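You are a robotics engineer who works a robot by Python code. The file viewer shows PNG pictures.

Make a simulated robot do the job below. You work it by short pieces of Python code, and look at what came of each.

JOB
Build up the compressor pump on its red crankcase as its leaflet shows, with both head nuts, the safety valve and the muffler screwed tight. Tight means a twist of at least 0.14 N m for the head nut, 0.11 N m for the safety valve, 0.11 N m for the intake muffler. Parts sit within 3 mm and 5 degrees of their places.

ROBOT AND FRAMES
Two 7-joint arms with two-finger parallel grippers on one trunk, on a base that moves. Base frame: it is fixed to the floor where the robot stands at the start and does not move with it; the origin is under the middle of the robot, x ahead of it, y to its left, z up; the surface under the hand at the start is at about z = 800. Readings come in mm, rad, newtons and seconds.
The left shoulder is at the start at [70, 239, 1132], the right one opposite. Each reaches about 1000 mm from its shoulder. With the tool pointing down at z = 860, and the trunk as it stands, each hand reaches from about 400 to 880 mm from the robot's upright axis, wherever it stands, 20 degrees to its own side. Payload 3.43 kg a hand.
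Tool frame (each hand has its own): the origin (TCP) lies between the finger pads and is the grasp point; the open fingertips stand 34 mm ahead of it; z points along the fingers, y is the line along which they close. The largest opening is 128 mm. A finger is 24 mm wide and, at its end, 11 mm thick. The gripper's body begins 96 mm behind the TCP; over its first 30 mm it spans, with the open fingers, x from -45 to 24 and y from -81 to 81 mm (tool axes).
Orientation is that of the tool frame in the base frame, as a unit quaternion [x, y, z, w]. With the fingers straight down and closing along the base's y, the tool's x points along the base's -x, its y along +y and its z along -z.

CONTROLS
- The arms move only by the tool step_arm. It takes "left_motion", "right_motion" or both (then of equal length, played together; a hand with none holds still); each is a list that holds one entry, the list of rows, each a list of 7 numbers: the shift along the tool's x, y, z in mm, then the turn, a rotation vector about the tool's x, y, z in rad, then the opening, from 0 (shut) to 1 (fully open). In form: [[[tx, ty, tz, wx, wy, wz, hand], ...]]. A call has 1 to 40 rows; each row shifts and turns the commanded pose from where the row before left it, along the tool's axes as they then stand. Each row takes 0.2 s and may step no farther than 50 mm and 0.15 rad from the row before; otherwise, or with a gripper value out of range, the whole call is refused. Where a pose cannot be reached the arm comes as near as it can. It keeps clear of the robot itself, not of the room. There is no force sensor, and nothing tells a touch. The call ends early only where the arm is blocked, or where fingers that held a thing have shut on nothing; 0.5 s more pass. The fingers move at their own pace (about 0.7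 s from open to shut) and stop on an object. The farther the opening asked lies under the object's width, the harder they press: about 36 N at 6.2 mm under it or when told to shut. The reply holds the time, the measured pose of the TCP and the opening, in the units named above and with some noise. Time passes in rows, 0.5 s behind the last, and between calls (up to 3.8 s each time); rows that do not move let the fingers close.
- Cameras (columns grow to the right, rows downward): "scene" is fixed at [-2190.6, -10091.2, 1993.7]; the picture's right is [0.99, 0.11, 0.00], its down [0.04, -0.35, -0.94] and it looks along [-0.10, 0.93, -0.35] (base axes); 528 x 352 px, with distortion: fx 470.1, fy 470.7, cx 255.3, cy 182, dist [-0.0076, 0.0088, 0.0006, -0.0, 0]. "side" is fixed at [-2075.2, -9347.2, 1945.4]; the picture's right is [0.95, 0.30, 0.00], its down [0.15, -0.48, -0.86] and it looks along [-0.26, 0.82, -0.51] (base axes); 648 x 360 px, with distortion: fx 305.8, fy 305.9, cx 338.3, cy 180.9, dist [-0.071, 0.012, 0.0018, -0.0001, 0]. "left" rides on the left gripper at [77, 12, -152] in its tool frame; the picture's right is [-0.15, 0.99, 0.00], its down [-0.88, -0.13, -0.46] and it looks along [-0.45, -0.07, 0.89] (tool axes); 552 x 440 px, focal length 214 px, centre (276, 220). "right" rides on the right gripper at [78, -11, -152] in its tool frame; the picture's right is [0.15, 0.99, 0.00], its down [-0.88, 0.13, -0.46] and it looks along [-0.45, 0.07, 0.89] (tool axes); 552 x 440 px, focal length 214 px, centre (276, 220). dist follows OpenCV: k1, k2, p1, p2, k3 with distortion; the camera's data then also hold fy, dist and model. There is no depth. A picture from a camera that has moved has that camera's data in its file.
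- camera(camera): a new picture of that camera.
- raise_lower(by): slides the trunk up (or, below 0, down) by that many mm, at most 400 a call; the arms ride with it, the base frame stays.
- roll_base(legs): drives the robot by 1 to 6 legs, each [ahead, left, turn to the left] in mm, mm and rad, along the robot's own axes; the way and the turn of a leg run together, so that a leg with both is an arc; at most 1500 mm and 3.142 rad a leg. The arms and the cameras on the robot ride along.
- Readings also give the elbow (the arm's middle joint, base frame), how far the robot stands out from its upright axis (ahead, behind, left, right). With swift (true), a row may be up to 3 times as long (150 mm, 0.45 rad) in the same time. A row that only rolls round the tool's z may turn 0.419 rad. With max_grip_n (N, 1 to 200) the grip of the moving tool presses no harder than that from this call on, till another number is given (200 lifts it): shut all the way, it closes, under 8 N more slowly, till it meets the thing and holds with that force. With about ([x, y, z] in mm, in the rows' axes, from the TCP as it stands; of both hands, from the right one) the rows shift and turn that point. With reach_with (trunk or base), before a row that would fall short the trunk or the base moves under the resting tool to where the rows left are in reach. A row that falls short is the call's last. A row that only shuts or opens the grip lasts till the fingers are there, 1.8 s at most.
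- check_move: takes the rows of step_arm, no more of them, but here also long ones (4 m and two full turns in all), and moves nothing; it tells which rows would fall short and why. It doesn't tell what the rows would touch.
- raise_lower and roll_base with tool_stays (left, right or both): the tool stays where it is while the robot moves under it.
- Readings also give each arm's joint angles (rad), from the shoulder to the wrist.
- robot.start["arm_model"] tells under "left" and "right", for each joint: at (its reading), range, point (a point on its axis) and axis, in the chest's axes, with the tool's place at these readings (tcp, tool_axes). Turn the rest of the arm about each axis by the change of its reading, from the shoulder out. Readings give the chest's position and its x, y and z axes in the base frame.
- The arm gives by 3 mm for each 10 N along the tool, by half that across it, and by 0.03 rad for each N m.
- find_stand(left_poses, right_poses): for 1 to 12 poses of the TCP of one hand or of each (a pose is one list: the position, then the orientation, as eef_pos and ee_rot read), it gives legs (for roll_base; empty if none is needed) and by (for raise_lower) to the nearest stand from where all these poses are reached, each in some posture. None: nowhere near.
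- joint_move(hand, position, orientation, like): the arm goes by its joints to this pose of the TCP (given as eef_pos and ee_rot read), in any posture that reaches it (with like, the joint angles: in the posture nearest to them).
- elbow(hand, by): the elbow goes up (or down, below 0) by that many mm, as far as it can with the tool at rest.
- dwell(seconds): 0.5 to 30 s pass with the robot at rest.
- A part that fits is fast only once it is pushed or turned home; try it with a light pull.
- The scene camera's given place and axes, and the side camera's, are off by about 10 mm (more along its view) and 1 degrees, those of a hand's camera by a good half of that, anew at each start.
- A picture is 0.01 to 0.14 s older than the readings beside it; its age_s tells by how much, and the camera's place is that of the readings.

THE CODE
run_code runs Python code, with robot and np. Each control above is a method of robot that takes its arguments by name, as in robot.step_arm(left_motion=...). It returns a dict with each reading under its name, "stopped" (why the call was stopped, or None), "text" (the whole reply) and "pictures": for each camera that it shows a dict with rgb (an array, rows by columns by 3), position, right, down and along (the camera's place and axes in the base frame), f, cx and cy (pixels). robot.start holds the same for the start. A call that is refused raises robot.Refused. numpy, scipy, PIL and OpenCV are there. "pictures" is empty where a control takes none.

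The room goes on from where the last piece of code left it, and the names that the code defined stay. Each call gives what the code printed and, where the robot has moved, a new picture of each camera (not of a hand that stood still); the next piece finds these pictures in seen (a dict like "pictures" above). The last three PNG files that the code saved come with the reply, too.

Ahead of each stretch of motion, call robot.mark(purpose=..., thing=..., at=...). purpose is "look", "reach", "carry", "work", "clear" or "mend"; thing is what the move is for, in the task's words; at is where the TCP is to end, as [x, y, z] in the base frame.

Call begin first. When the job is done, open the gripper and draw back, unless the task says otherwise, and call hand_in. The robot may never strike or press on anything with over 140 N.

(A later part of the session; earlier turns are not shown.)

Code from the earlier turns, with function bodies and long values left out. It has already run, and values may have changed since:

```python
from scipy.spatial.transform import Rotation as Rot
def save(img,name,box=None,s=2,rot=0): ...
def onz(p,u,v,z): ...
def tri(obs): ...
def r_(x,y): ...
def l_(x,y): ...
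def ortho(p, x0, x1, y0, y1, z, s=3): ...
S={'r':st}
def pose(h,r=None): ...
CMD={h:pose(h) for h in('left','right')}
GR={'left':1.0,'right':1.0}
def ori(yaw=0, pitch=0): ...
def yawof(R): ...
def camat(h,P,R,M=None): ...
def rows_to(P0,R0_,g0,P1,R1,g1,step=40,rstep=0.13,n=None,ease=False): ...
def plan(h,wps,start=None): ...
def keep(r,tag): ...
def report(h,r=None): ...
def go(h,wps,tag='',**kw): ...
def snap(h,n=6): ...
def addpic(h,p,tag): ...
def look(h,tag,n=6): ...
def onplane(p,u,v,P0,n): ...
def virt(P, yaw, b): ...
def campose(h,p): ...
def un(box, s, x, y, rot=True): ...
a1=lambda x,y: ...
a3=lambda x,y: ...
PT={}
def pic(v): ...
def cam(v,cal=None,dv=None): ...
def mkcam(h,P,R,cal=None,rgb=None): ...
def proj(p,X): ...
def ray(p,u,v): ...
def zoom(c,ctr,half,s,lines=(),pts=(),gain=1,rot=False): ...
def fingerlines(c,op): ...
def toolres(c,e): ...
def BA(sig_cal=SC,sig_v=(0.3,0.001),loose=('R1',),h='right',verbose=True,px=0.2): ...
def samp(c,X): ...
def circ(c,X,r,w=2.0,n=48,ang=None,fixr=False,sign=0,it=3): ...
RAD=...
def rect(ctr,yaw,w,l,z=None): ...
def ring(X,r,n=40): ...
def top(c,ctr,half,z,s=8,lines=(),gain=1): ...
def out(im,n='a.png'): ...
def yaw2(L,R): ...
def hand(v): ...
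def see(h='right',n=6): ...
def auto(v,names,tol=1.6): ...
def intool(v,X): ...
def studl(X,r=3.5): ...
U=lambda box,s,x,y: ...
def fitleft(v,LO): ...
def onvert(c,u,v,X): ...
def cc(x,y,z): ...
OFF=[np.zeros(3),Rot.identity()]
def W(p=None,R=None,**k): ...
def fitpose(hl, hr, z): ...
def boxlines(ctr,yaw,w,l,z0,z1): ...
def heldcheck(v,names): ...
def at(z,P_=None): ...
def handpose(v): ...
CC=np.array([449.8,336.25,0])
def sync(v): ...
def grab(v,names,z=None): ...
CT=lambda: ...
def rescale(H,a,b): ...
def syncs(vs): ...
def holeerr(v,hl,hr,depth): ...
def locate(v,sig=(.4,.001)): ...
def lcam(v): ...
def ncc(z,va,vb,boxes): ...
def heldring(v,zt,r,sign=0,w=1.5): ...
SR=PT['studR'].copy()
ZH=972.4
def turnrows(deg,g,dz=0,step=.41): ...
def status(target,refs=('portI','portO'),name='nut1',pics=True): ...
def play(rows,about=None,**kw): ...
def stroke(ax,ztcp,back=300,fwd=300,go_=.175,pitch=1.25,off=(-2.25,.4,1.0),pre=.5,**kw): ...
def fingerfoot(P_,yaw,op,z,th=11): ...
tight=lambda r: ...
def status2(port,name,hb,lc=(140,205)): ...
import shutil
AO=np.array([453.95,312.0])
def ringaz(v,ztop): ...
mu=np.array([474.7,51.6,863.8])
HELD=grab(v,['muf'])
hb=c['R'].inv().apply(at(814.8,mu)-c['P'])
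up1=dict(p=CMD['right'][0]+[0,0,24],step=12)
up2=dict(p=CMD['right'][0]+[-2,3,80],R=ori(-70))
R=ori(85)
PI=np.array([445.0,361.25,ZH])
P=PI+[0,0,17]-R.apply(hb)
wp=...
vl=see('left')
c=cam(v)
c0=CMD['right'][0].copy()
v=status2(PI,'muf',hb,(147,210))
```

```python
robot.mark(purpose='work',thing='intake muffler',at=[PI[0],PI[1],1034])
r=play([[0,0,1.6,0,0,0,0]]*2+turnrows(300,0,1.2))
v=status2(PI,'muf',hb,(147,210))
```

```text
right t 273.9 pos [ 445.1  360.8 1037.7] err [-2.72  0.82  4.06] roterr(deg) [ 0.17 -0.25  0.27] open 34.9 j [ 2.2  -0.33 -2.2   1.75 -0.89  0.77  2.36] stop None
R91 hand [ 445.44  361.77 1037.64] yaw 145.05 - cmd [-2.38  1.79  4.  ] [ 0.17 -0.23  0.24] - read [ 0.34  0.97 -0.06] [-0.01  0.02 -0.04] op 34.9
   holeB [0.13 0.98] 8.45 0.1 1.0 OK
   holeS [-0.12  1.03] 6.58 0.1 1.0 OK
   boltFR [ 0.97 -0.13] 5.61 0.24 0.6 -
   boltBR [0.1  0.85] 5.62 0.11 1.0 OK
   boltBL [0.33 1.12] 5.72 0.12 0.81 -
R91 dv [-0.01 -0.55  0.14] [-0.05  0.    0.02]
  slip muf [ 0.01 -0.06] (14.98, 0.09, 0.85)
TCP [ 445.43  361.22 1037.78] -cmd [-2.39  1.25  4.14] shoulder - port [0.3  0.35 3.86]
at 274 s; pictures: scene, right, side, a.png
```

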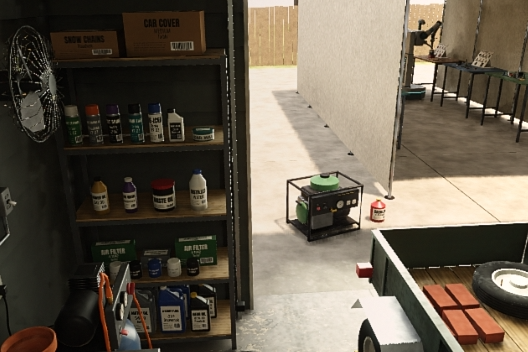

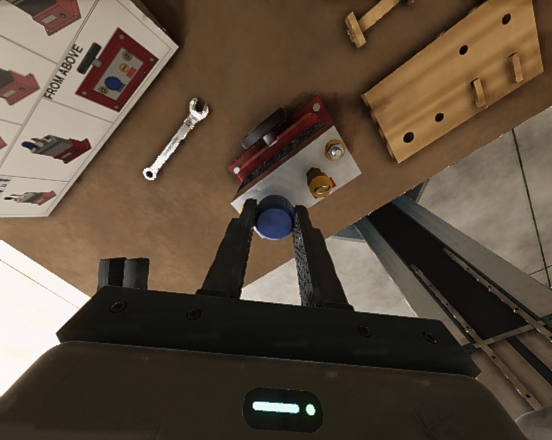

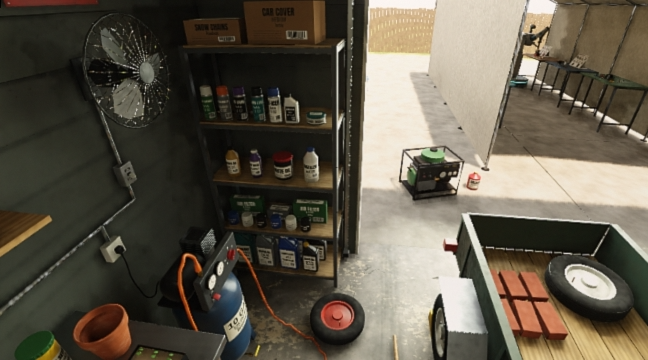

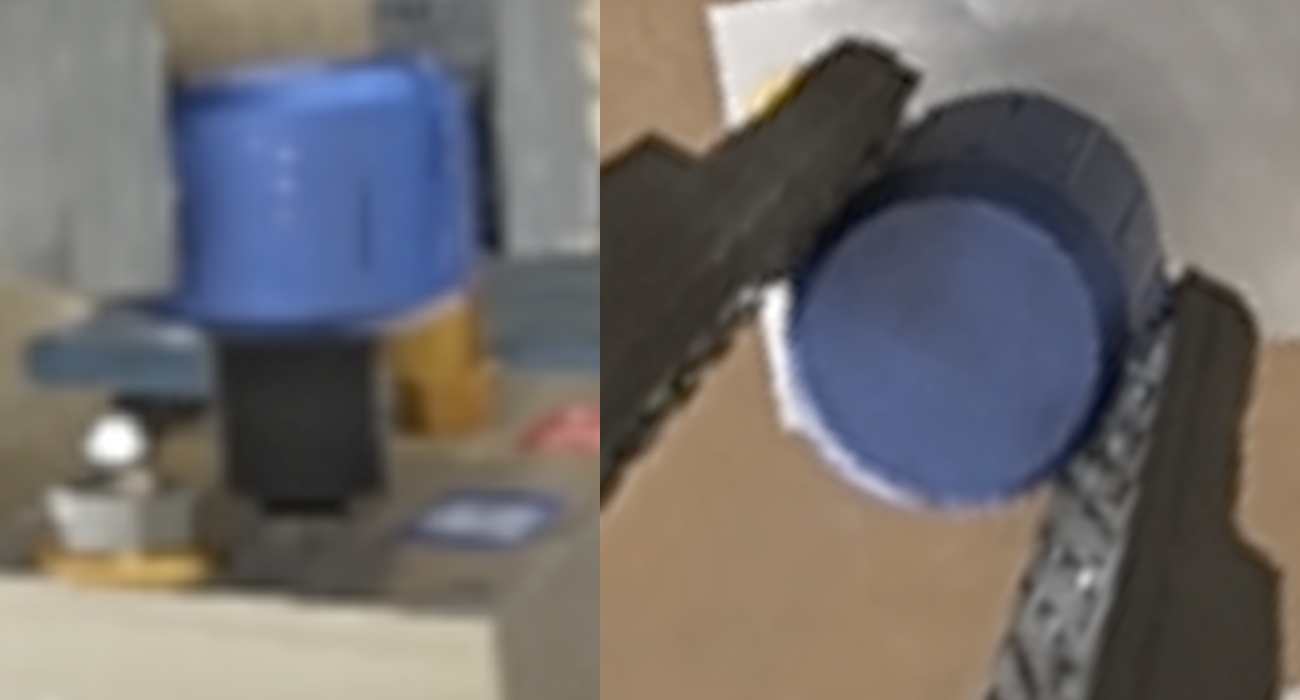

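```python
AI=np.array([445.15,361.3]);OFI=(-2.6,1.1,1.2)
def lagof(r): return np.degrees((Rot.from_quat(r['right_ee_rot'])*CMD['right'][1].inv()).as_rotvec())[2]
r=stroke(AI,1037.8,go_=.328,off=OFI,pre=.2)
v=status2(PI,'muf',hb,(147,210));shutil.copy('a.png','b.png');print('safety ring',ringaz(v,1013.3))
if lagof(r)<.8 and not r['stopped']:
    r=stroke(AI,1036.8,go_=.328,off=OFI,pre=.2)
    v=status2(PI,'muf',hb,(147,210));print('safety ring',ringaz(v,1013.3))
```

```text
right t 281.2 pos [ 444.5  360.5 1037.1] err [-3.25  0.3   1.74] roterr(deg) [-0.08 -0.29  0.38] open 34.3 j [ 2.07 -0.25 -2.07  1.75 -1.1   0.93  2.5 ] stop None
R92 hand [ 444.8   361.5  1037.28] yaw 145.06 - cmd [-2.94  1.3   1.92] [-0.04 -0.19  0.24] - read [0.3  1.   0.18] [ 0.04  0.1  -0.14] op 34.3
   holeB [-1.09  0.49] 8.63 0.15 1.0 OK
   holeS [-1.2   0.72] 6.64 0.1 1.0 OK
   boltFR [-0.93 -0.13] 4.78 0.32 0.65 -
   boltBR [-0.86  0.75] 5.65 0.12 1.0 OK
   boltBL [0.01 1.35] 5.46 0.3 1.0 OK
R92 dv [ 0.34 -0.73 -0.5 ] [-0.03 -0.03  0.09]
  slip muf [-0.12 -0.02] (14.94, 0.1, 0.83)
TCP [ 445.14  360.77 1036.78] -cmd [-2.6   0.57  1.42] shoulder - port [ 0.   -0.31  2.85]
safety ring (84, 50, 79)
right t 288.7 pos [ 445.7  360.5 1035.4] err [-2.05  0.3   1.04] roterr(deg) [ 0.1  -0.1   0.16] open 34.3 j [ 2.05 -0.24 -2.06  1.75 -1.13  0.94  2.52] stop None
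R93 hand [ 445.46  361.48 1035.33] yaw 144.93 - cmd [-2.29  1.28  0.98] [ 0.05 -0.15  0.12] - read [-0.24  0.98 -0.07] [-0.04 -0.04 -0.05] op 34.3
   holeB [0.25 0.02] 8.56 0.1 1.0 OK
   holeS [0.08 0.1 ] 6.58 0.1 1.0 OK
   boltFR [ 0.71 -0.7 ] 4.86 0.19 0.44 -
   boltBR [0.56 0.  ] 5.61 0.11 1.0 OK
   boltBL [1.77 0.36] 5.59 0.3 0.92 OK
R93 dv [-0.71 -0.23 -0.24] [0.01 0.05 0.12]
  slip muf [ 0.43 -0.37] (15.01, 0.12, 0.83)
TCP [ 444.75  361.25 1035.09] -cmd [-3.    1.05  0.74] shoulder - port [-0.52  0.32  1.17]
safety ring (84, 53, 76)
at 289 s; pictures: scene, side, b.png, a.png
```

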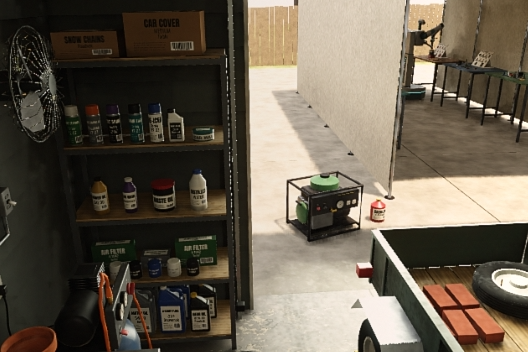

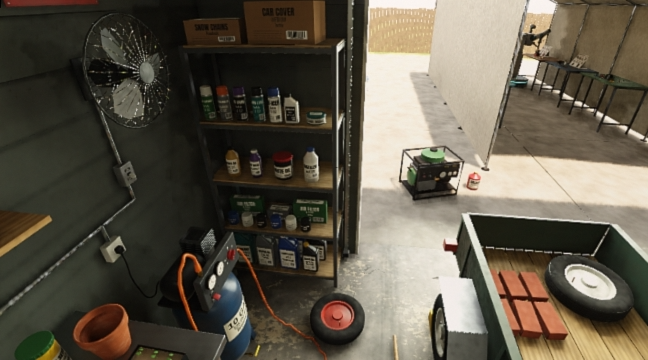

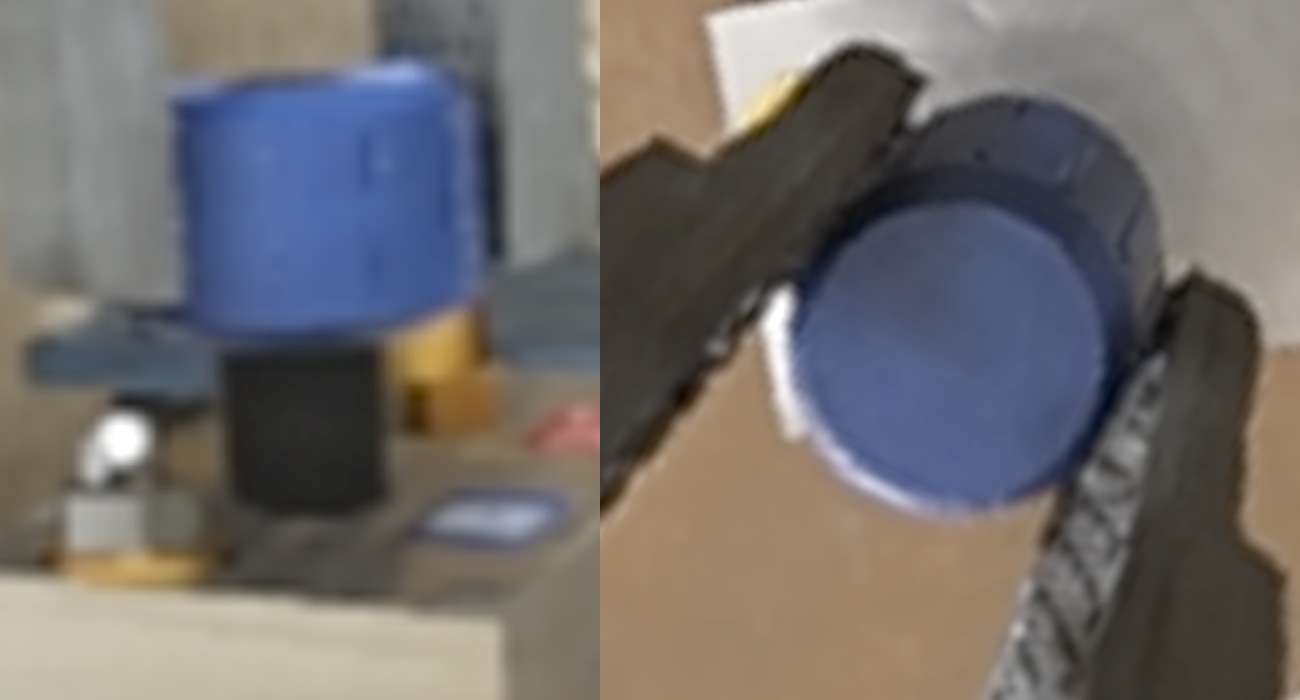

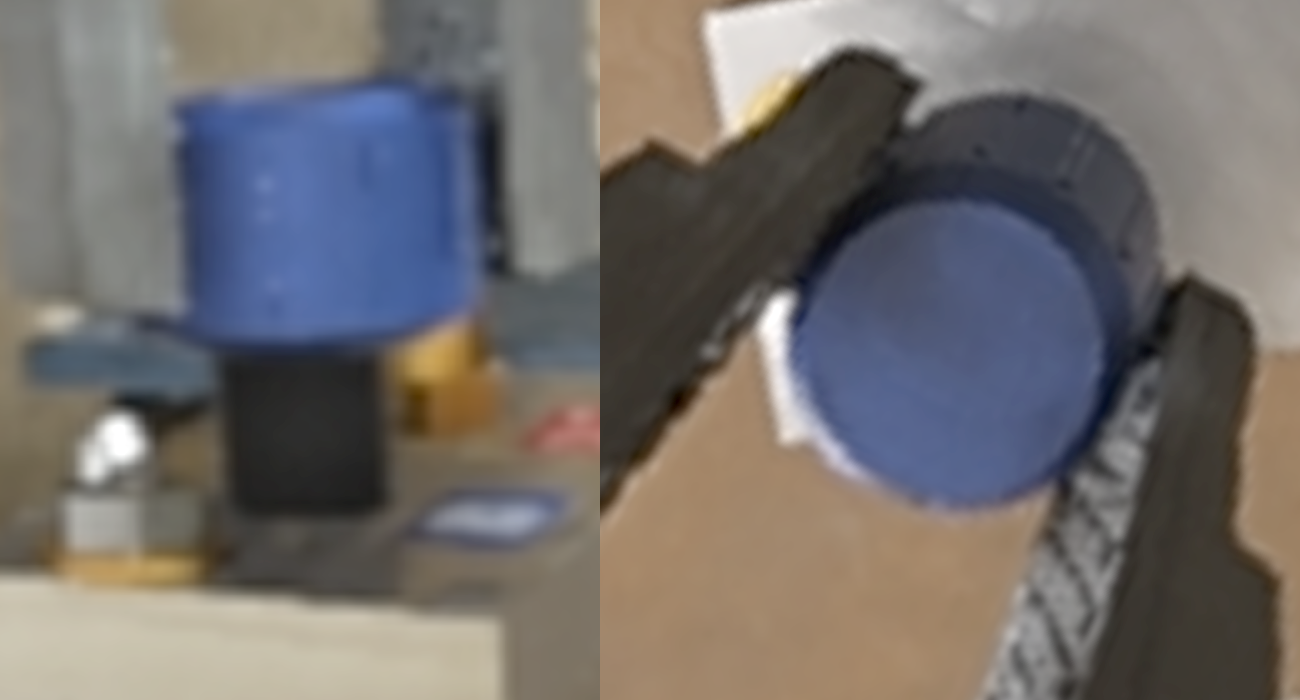

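```python
r=stroke(AI,1035.6,fwd=160,go_=.328,off=OFI,pre=.1);tot=160
while lagof(r)<.8 and not r['stopped'] and tot<300:
    r=play(turnrows(70,0,.2));tot+=70
print('turned',tot,'lag',lagof(r))
v=status2(PI,'muf',hb,(147,210))
```

```text
right t 294.6 pos [ 445.6  360.7 1034.9] err [-2.15  0.5   1.16] roterr(deg) [ 0.07 -0.41  0.3 ] open 35.1 j [ 1.82 -0.15 -1.84  1.75 -1.38  1.23  0.18] stop None
right t 295.8 pos [ 444.7  359.8 1032.7] err [-3.05 -0.4  -0.84] roterr(deg) [-0.19 -0.1   0.82] open 35.1 j [ 1.91 -0.18 -1.92  1.75 -1.29  1.12  1.36] stop None
turned 230 lag 0.8244974564681957
R94 hand [ 443.46  360.49 1032.94] yaw -144.43 - cmd [-4.28  0.29 -0.6 ] [-0.12 -0.13  0.76] - read [-1.24  0.69  0.24] [ 0.07 -0.02 -0.07] op 35.1
   holeB [0.16 0.9 ] 7.98 0.24 0.69 -
   holeS [-0.53  1.2 ] 6.22 0.15 1.0 OK
   boltFR [-0.26 -2.2 ] 6.02 0.31 0.58 -
   boltBR [-0.64  0.63] 5.74 0.15 0.69 -
   boltBL [0.17 0.09] 5.7 0.11 1.0 OK
R94 dv [ 0.09 -0.13  0.35] [-0.04 -0.    0.07]
  slip muf [0.63 0.12] (15.48, 0.25, 0.92)
TCP [ 443.55  360.36 1033.29] -cmd [-4.2   0.16 -0.26] shoulder - port [-1.75 -1.12 -0.64]
at 296 s; pictures: scene, right, side, a.png
```

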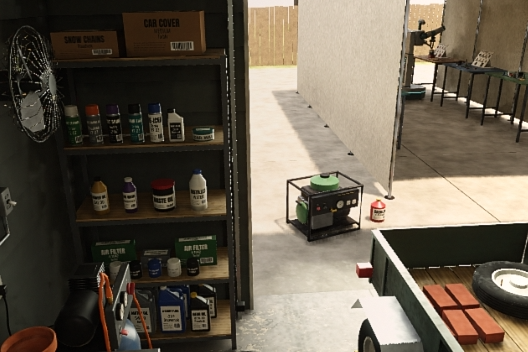

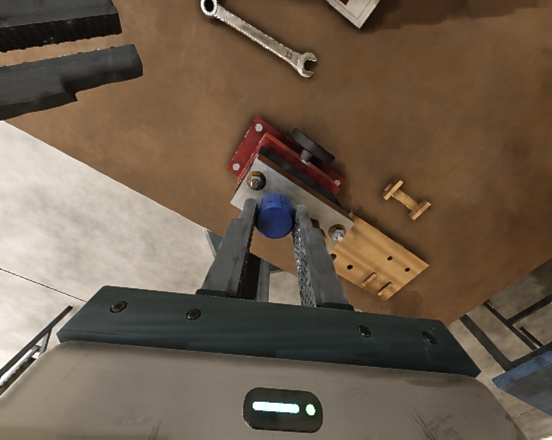

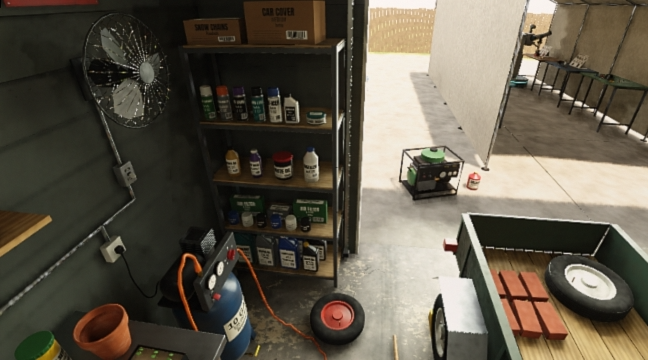

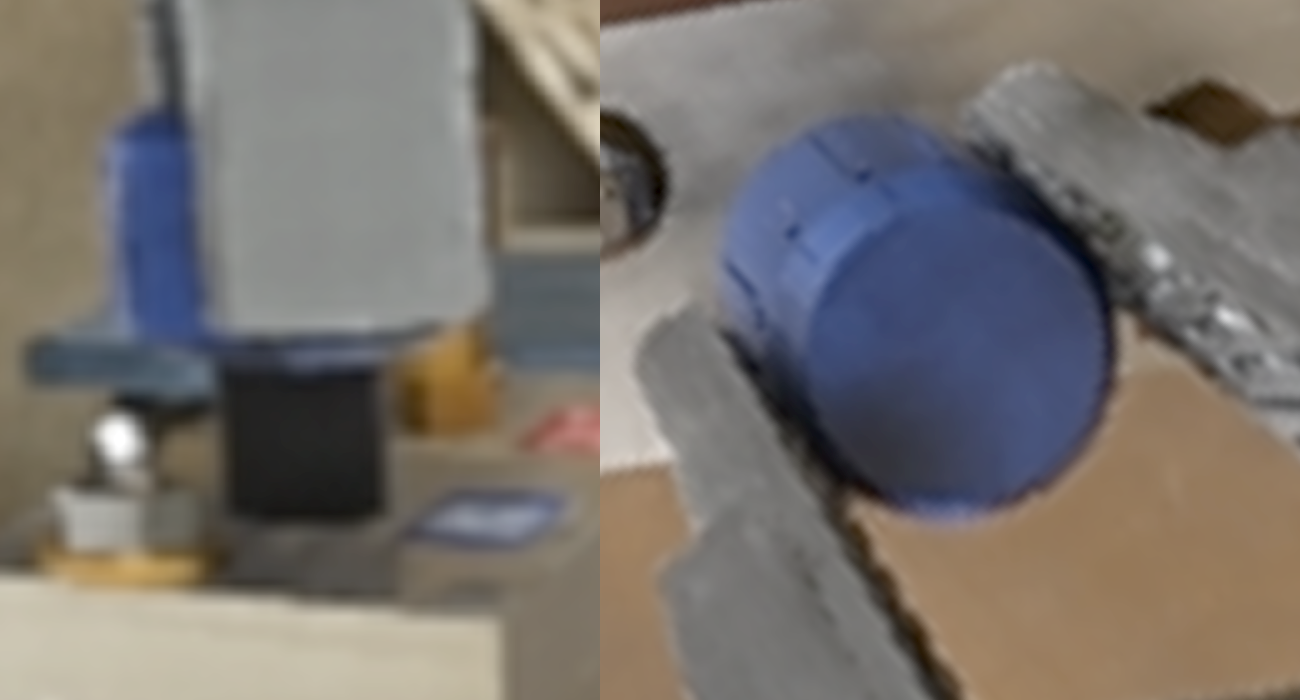

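```python
va=v
r=play(turnrows(15,0,step=.14))
vb=status2(PI,'muf',hb,(147,210))
def unwrap(v):
    c=cam(v);C=circ(c,np.array([AI[0],AI[1],1021.3]),15.2)[0];print(v,C)
    az=np.radians(np.arange(-30,90,.125));z=np.linspace(1018,996,150)
    X=np.stack([C[0]+17.8*np.cos(az)[None]+0*z[:,None],C[1]+17.8*np.sin(az)[None]+0*z[:,None],z[:,None]+0*az[None]],-1)
    return np.clip(samp(c,X)*1.8,0,255).astype(np.uint8)
out(np.vstack([unwrap(va),unwrap(vb)]),'b.png')
```

```text
right t 296.7 pos [ 444.8  360.2 1032.6] err [-2.95 -0.   -0.94] roterr(deg) [-0.2   0.03  1.03] open 35.1 j [ 1.93 -0.19 -1.94  1.74 -1.26  1.1   1.61] stop None
R95 hand [ 443.76  360.58 1033.41] yaw -159.29 - cmd [-3.99  0.37 -0.13] [-0.21  0.01  0.9 ] - read [-1.04  0.38  0.81] [-0.01 -0.02 -0.13] op 35.1
   holeB [0.12 0.3 ] 8.26 0.12 1.0 OK
   holeS [-0.18  0.21] 6.51 0.11 1.0 OK
   boltFR [ 2.37 -0.22] 4.35 0.14 0.79 -
   boltBR [0.38 0.09] 5.35 0.21 1.0 OK
   boltBL [ 0.42 -0.45] 5.74 0.19 1.0 OK
R95 dv [-0.18  0.12  0.31] [0.   0.01 0.05]
  slip muf [0.77 0.12] (15.15, 0.16, 0.9)
TCP [ 443.58  360.7  1033.72] -cmd [-4.17  0.5   0.18] shoulder - port [-1.91 -0.77 -0.2 ]
R94 [ 444.17  360.39 1021.3 ]
R95 [ 444.11  360.6  1021.3 ]
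at 297 s; pictures: scene, right, side, a.png, b.png
```

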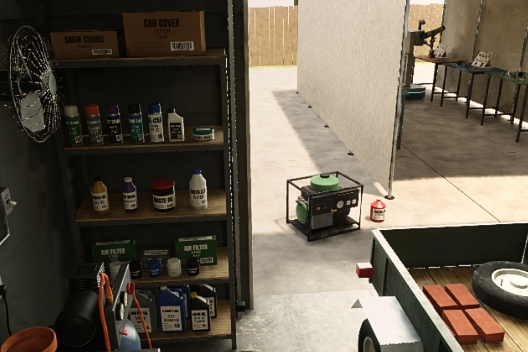

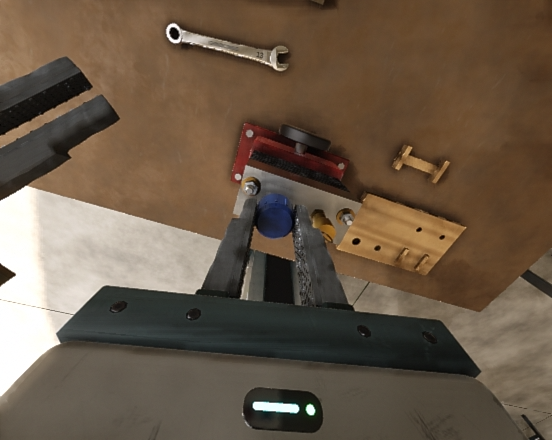

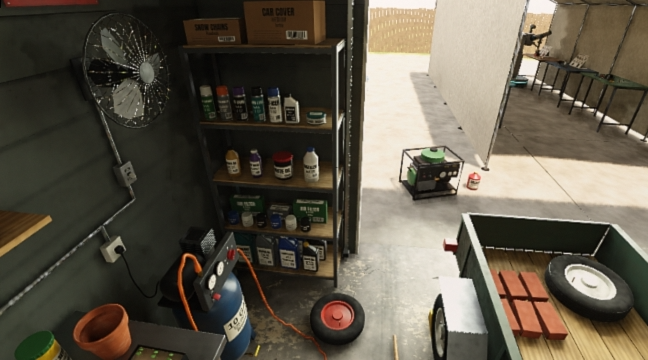

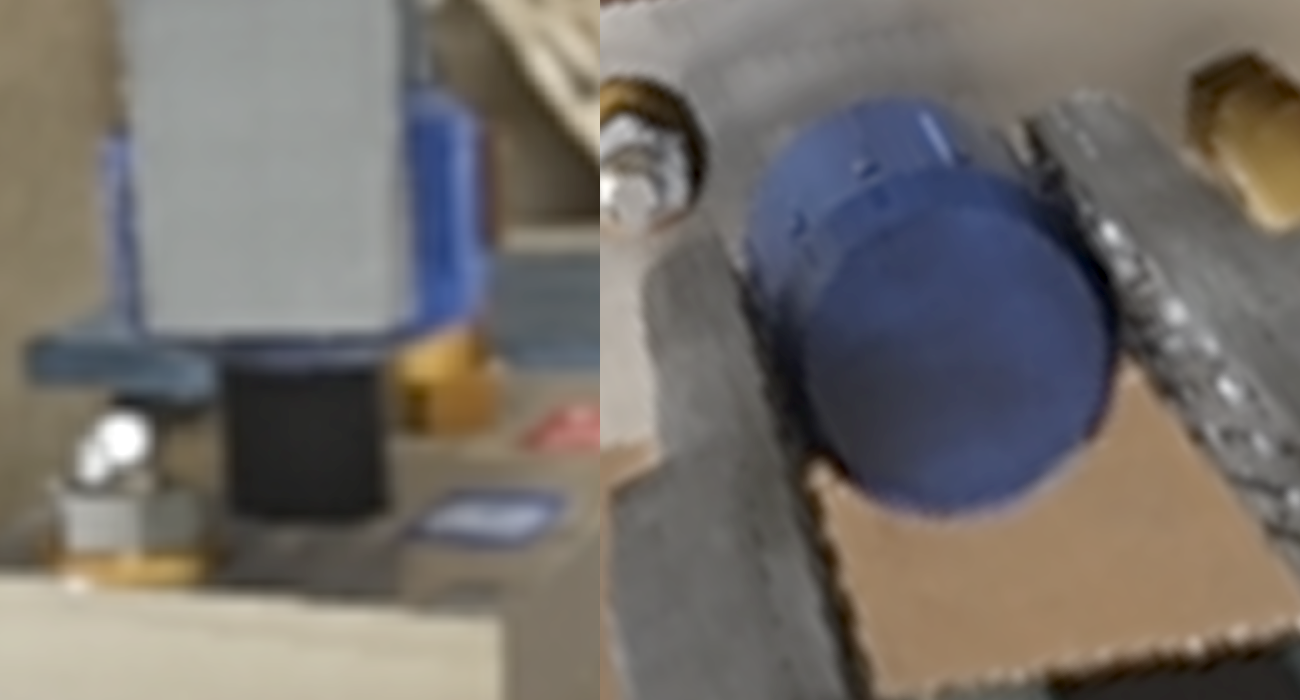

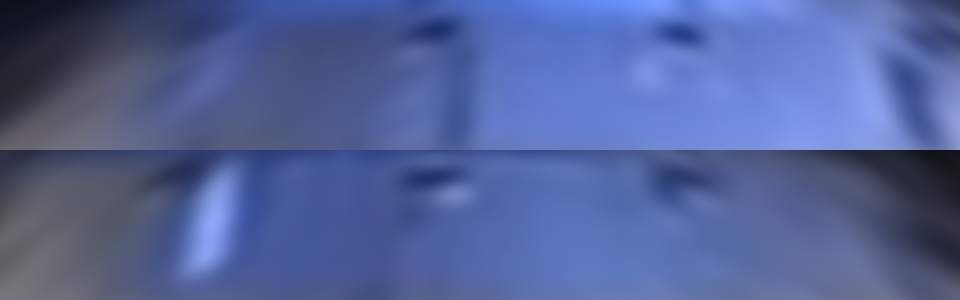

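```python
print(CMD, GR, OFF, AI, AO)
v=see(); vl=see('left')
out(zoom(lcam(vl),(145,190),(60,70),7,rot=True))
```

```text
{'left': (array([ 449.21,  527.73, 1034.75]), Rotation.from_matrix(array([[-0.47,  0.47,  0.75],
                            [ 0.25,  0.88, -0.4 ],
                            [-0.85,  0.  , -0.53]]))), 'right': (array([ 447.75,  360.2 , 1033.54]), Rotation.from_matrix(array([[ 0.94,  0.34, -0.  ],
                            [ 0.34, -0.94,  0.  ],
                            [-0.  , -0.  , -1.  ]])))} {'left': 0.1, 'right': 0.0} [array([-2.56,  0.67,  1.58]), Rotation.from_matrix(array([[ 1., -0., -0.],
                            [ 0.,  1.,  0.],
                            [ 0., -0.,  1.]]))] [445.15 361.3 ] [453.95 312.  ]
R96 hand [ 443.76  360.58 1033.41] yaw -159.29 - cmd [-3.99  0.37 -0.13] [-0.21  0.01  0.9 ] - read [-1.04  0.38  0.81] [-0.01 -0.02 -0.13] op 35.1
at 297 s; pictures: a.png
```

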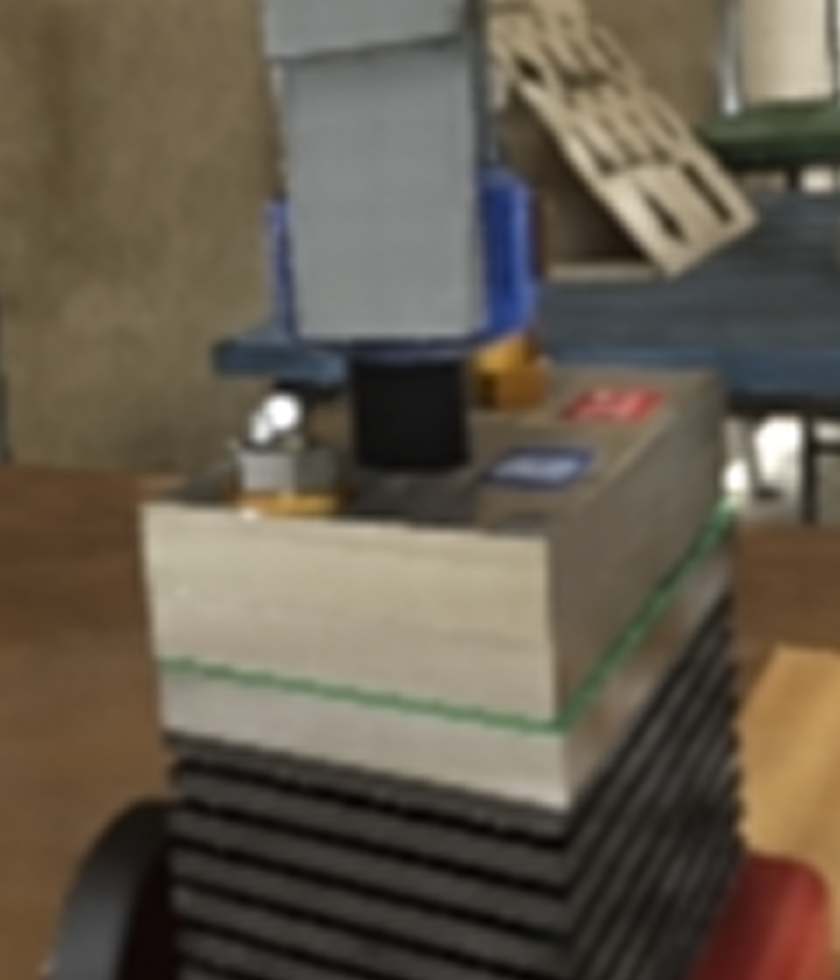

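```python
robot.mark(purpose='clear',thing='intake muffler',at=[435,300,1160])
play([[0,0,0,0,0,0,.33]])
OFF[0]=np.array([-2.7,1,1.2])
go('right',[W([AI[0],AI[1],1080],step=25), W([435,300,1160],g=.8)])
v=see(); vl=see('left')
out(zoom(lcam(vl),(145,190),(60,70),7,rot=True))
try: print(ringaz(v,1013.3))
except Exception as e: print(e)
```

```text
right t 297.3 pos [ 443.7  360.8 1034.1] err [-4.05  0.6   0.56] roterr(deg) [-0.33  0.12  0.58] open 41.6 j [ 1.93 -0.19 -1.94  1.74 -1.26  1.1   1.61] stop None
right t 299.0 pos [ 435.3  300.  1159.1] err [-2.4  1.   0.3] roterr(deg) [ 0.07 -0.16  0.33] open 102.6 j [ 2.12 -0.01 -1.79  1.91 -1.09  1.21  1.59] stop None
R97 hand [ 434.62  300.77 1159.29] yaw -159.89 - cmd [-3.08  1.77  0.49] [-0.05 -0.2   0.29] - read [-0.68  0.77  0.19] [-0.11 -0.04 -0.04] op 102.6
(84, 78, 95)
at 299 s; pictures: scene, right, side, a.png
```

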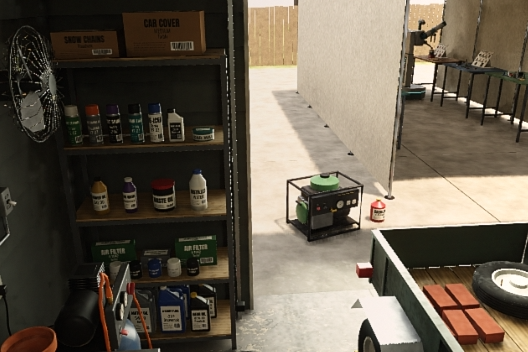

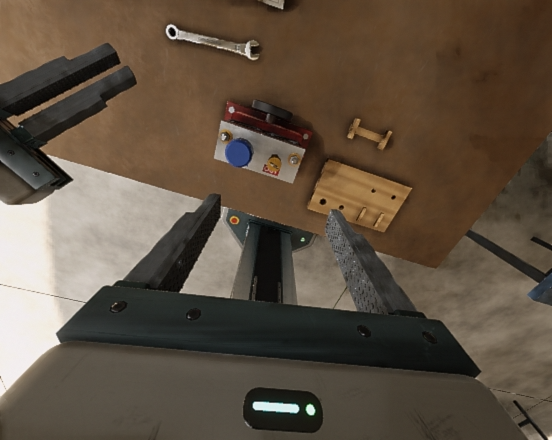

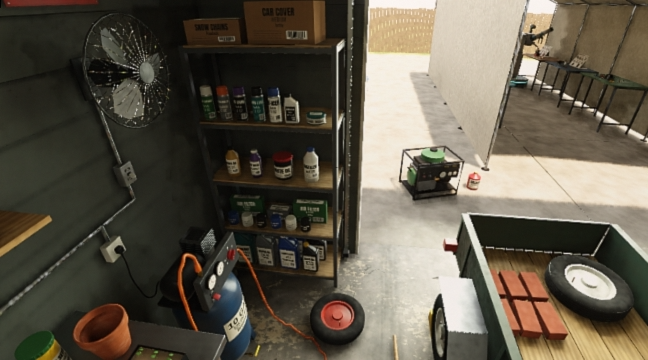

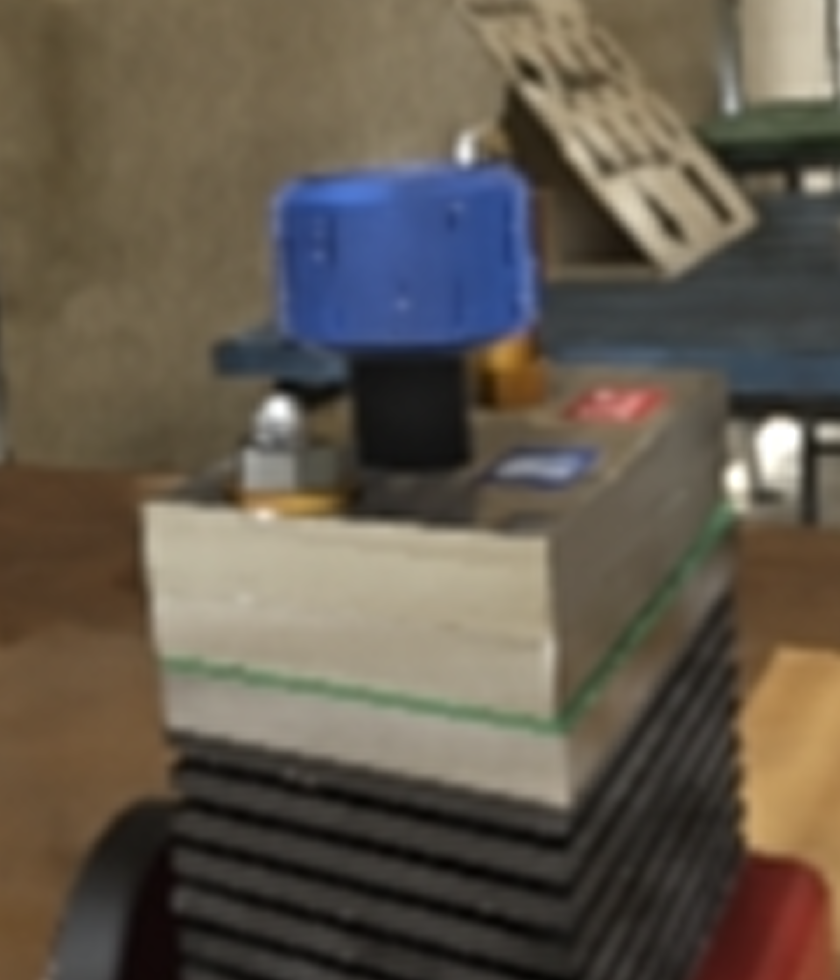

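```python
out(zoom(cam(v),(300,140),(130,110),4))
print(S['r']['left_eef_pos'],S['r']['left_opening'])
print(robot.check_move(left_motion=[[[0,0,-90,0,0,0,.8]]])['text'])
```

```text
[448.4, 529.8, 1032.9] 12.9
every row is in reach
at 299 s; pictures: scene, side, a.png
```

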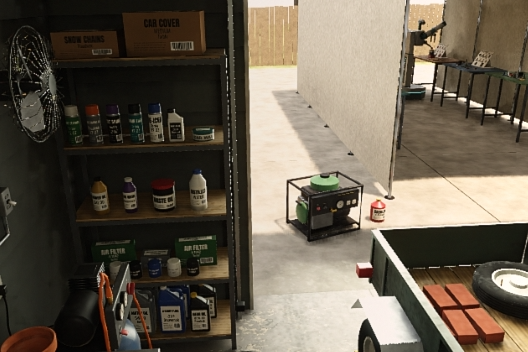

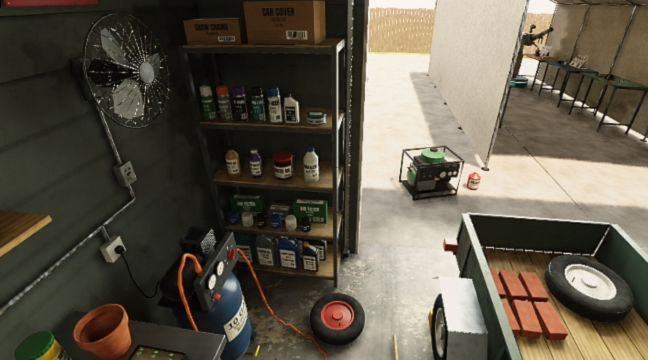

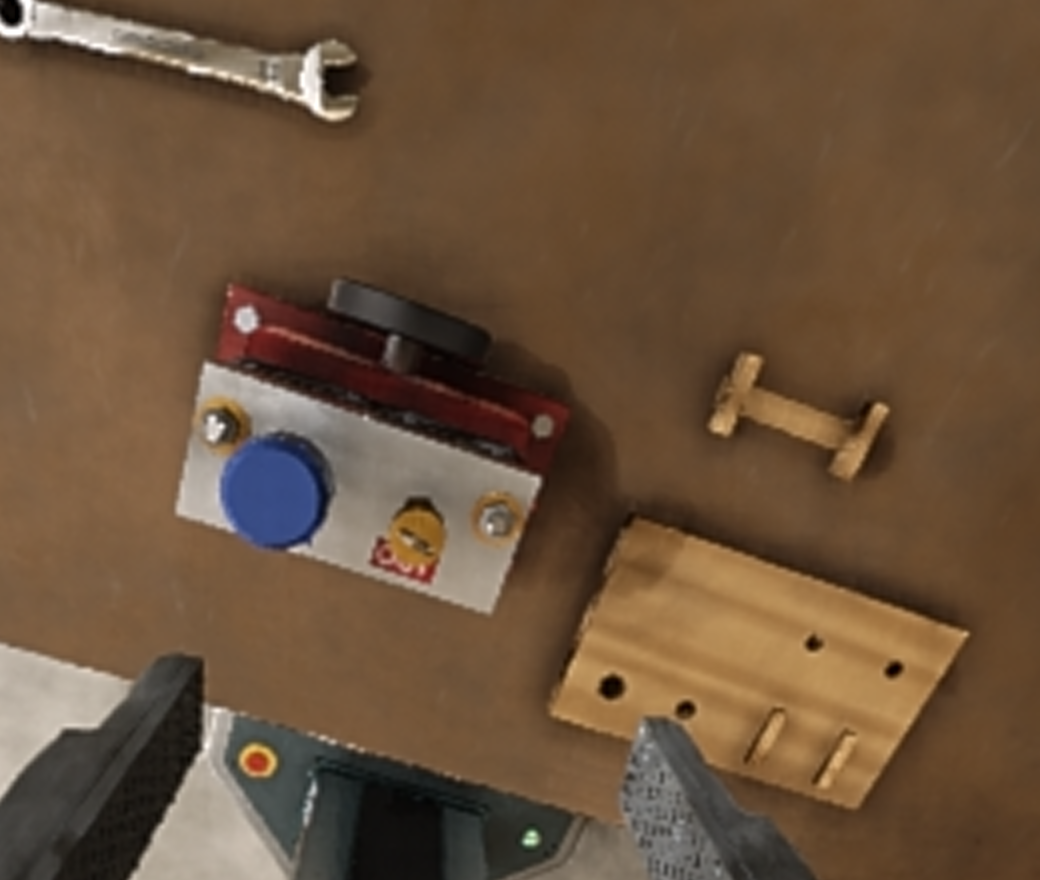

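```python
P_,R_=CMD['left'];tgt=P_+R_.apply([0,0,-75])
robot.mark(purpose='clear',thing='compressor pump',at=[float(round(a)) for a in tgt])
r=robot.step_arm(left_motion=[[[0,0,-20,0,0,0,.35],[0,0,-35,0,0,0,.6],[0,0,-20,0,0,0,.8]]])
print(r['stopped'],r['left_eef_pos'],r['left_opening'],r['right_eef_pos'])
```

```text
None [393.3, 560.3, 1072.1] 101.9 [434.7, 299.9, 1158.6]
at 300 s; pictures: scene, left, side
```

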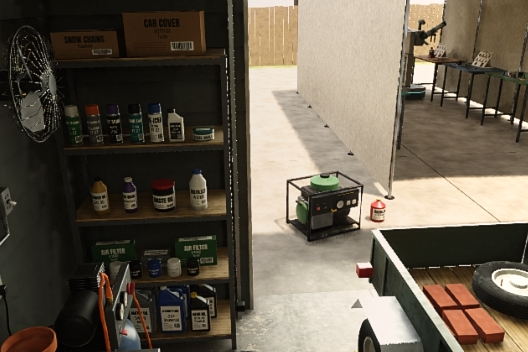

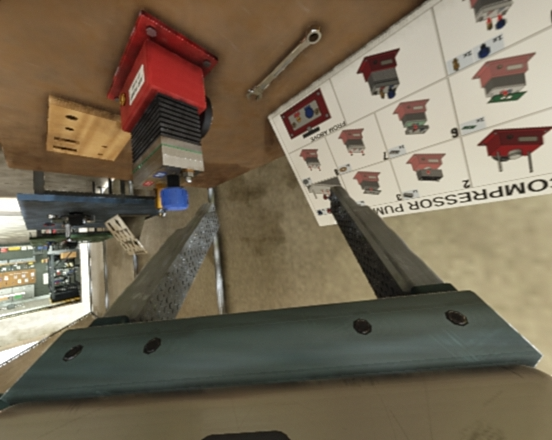

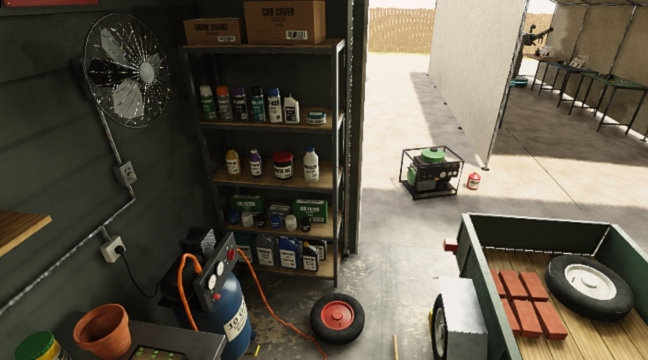

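Request:
hand_in()

```text
Handed in.
```

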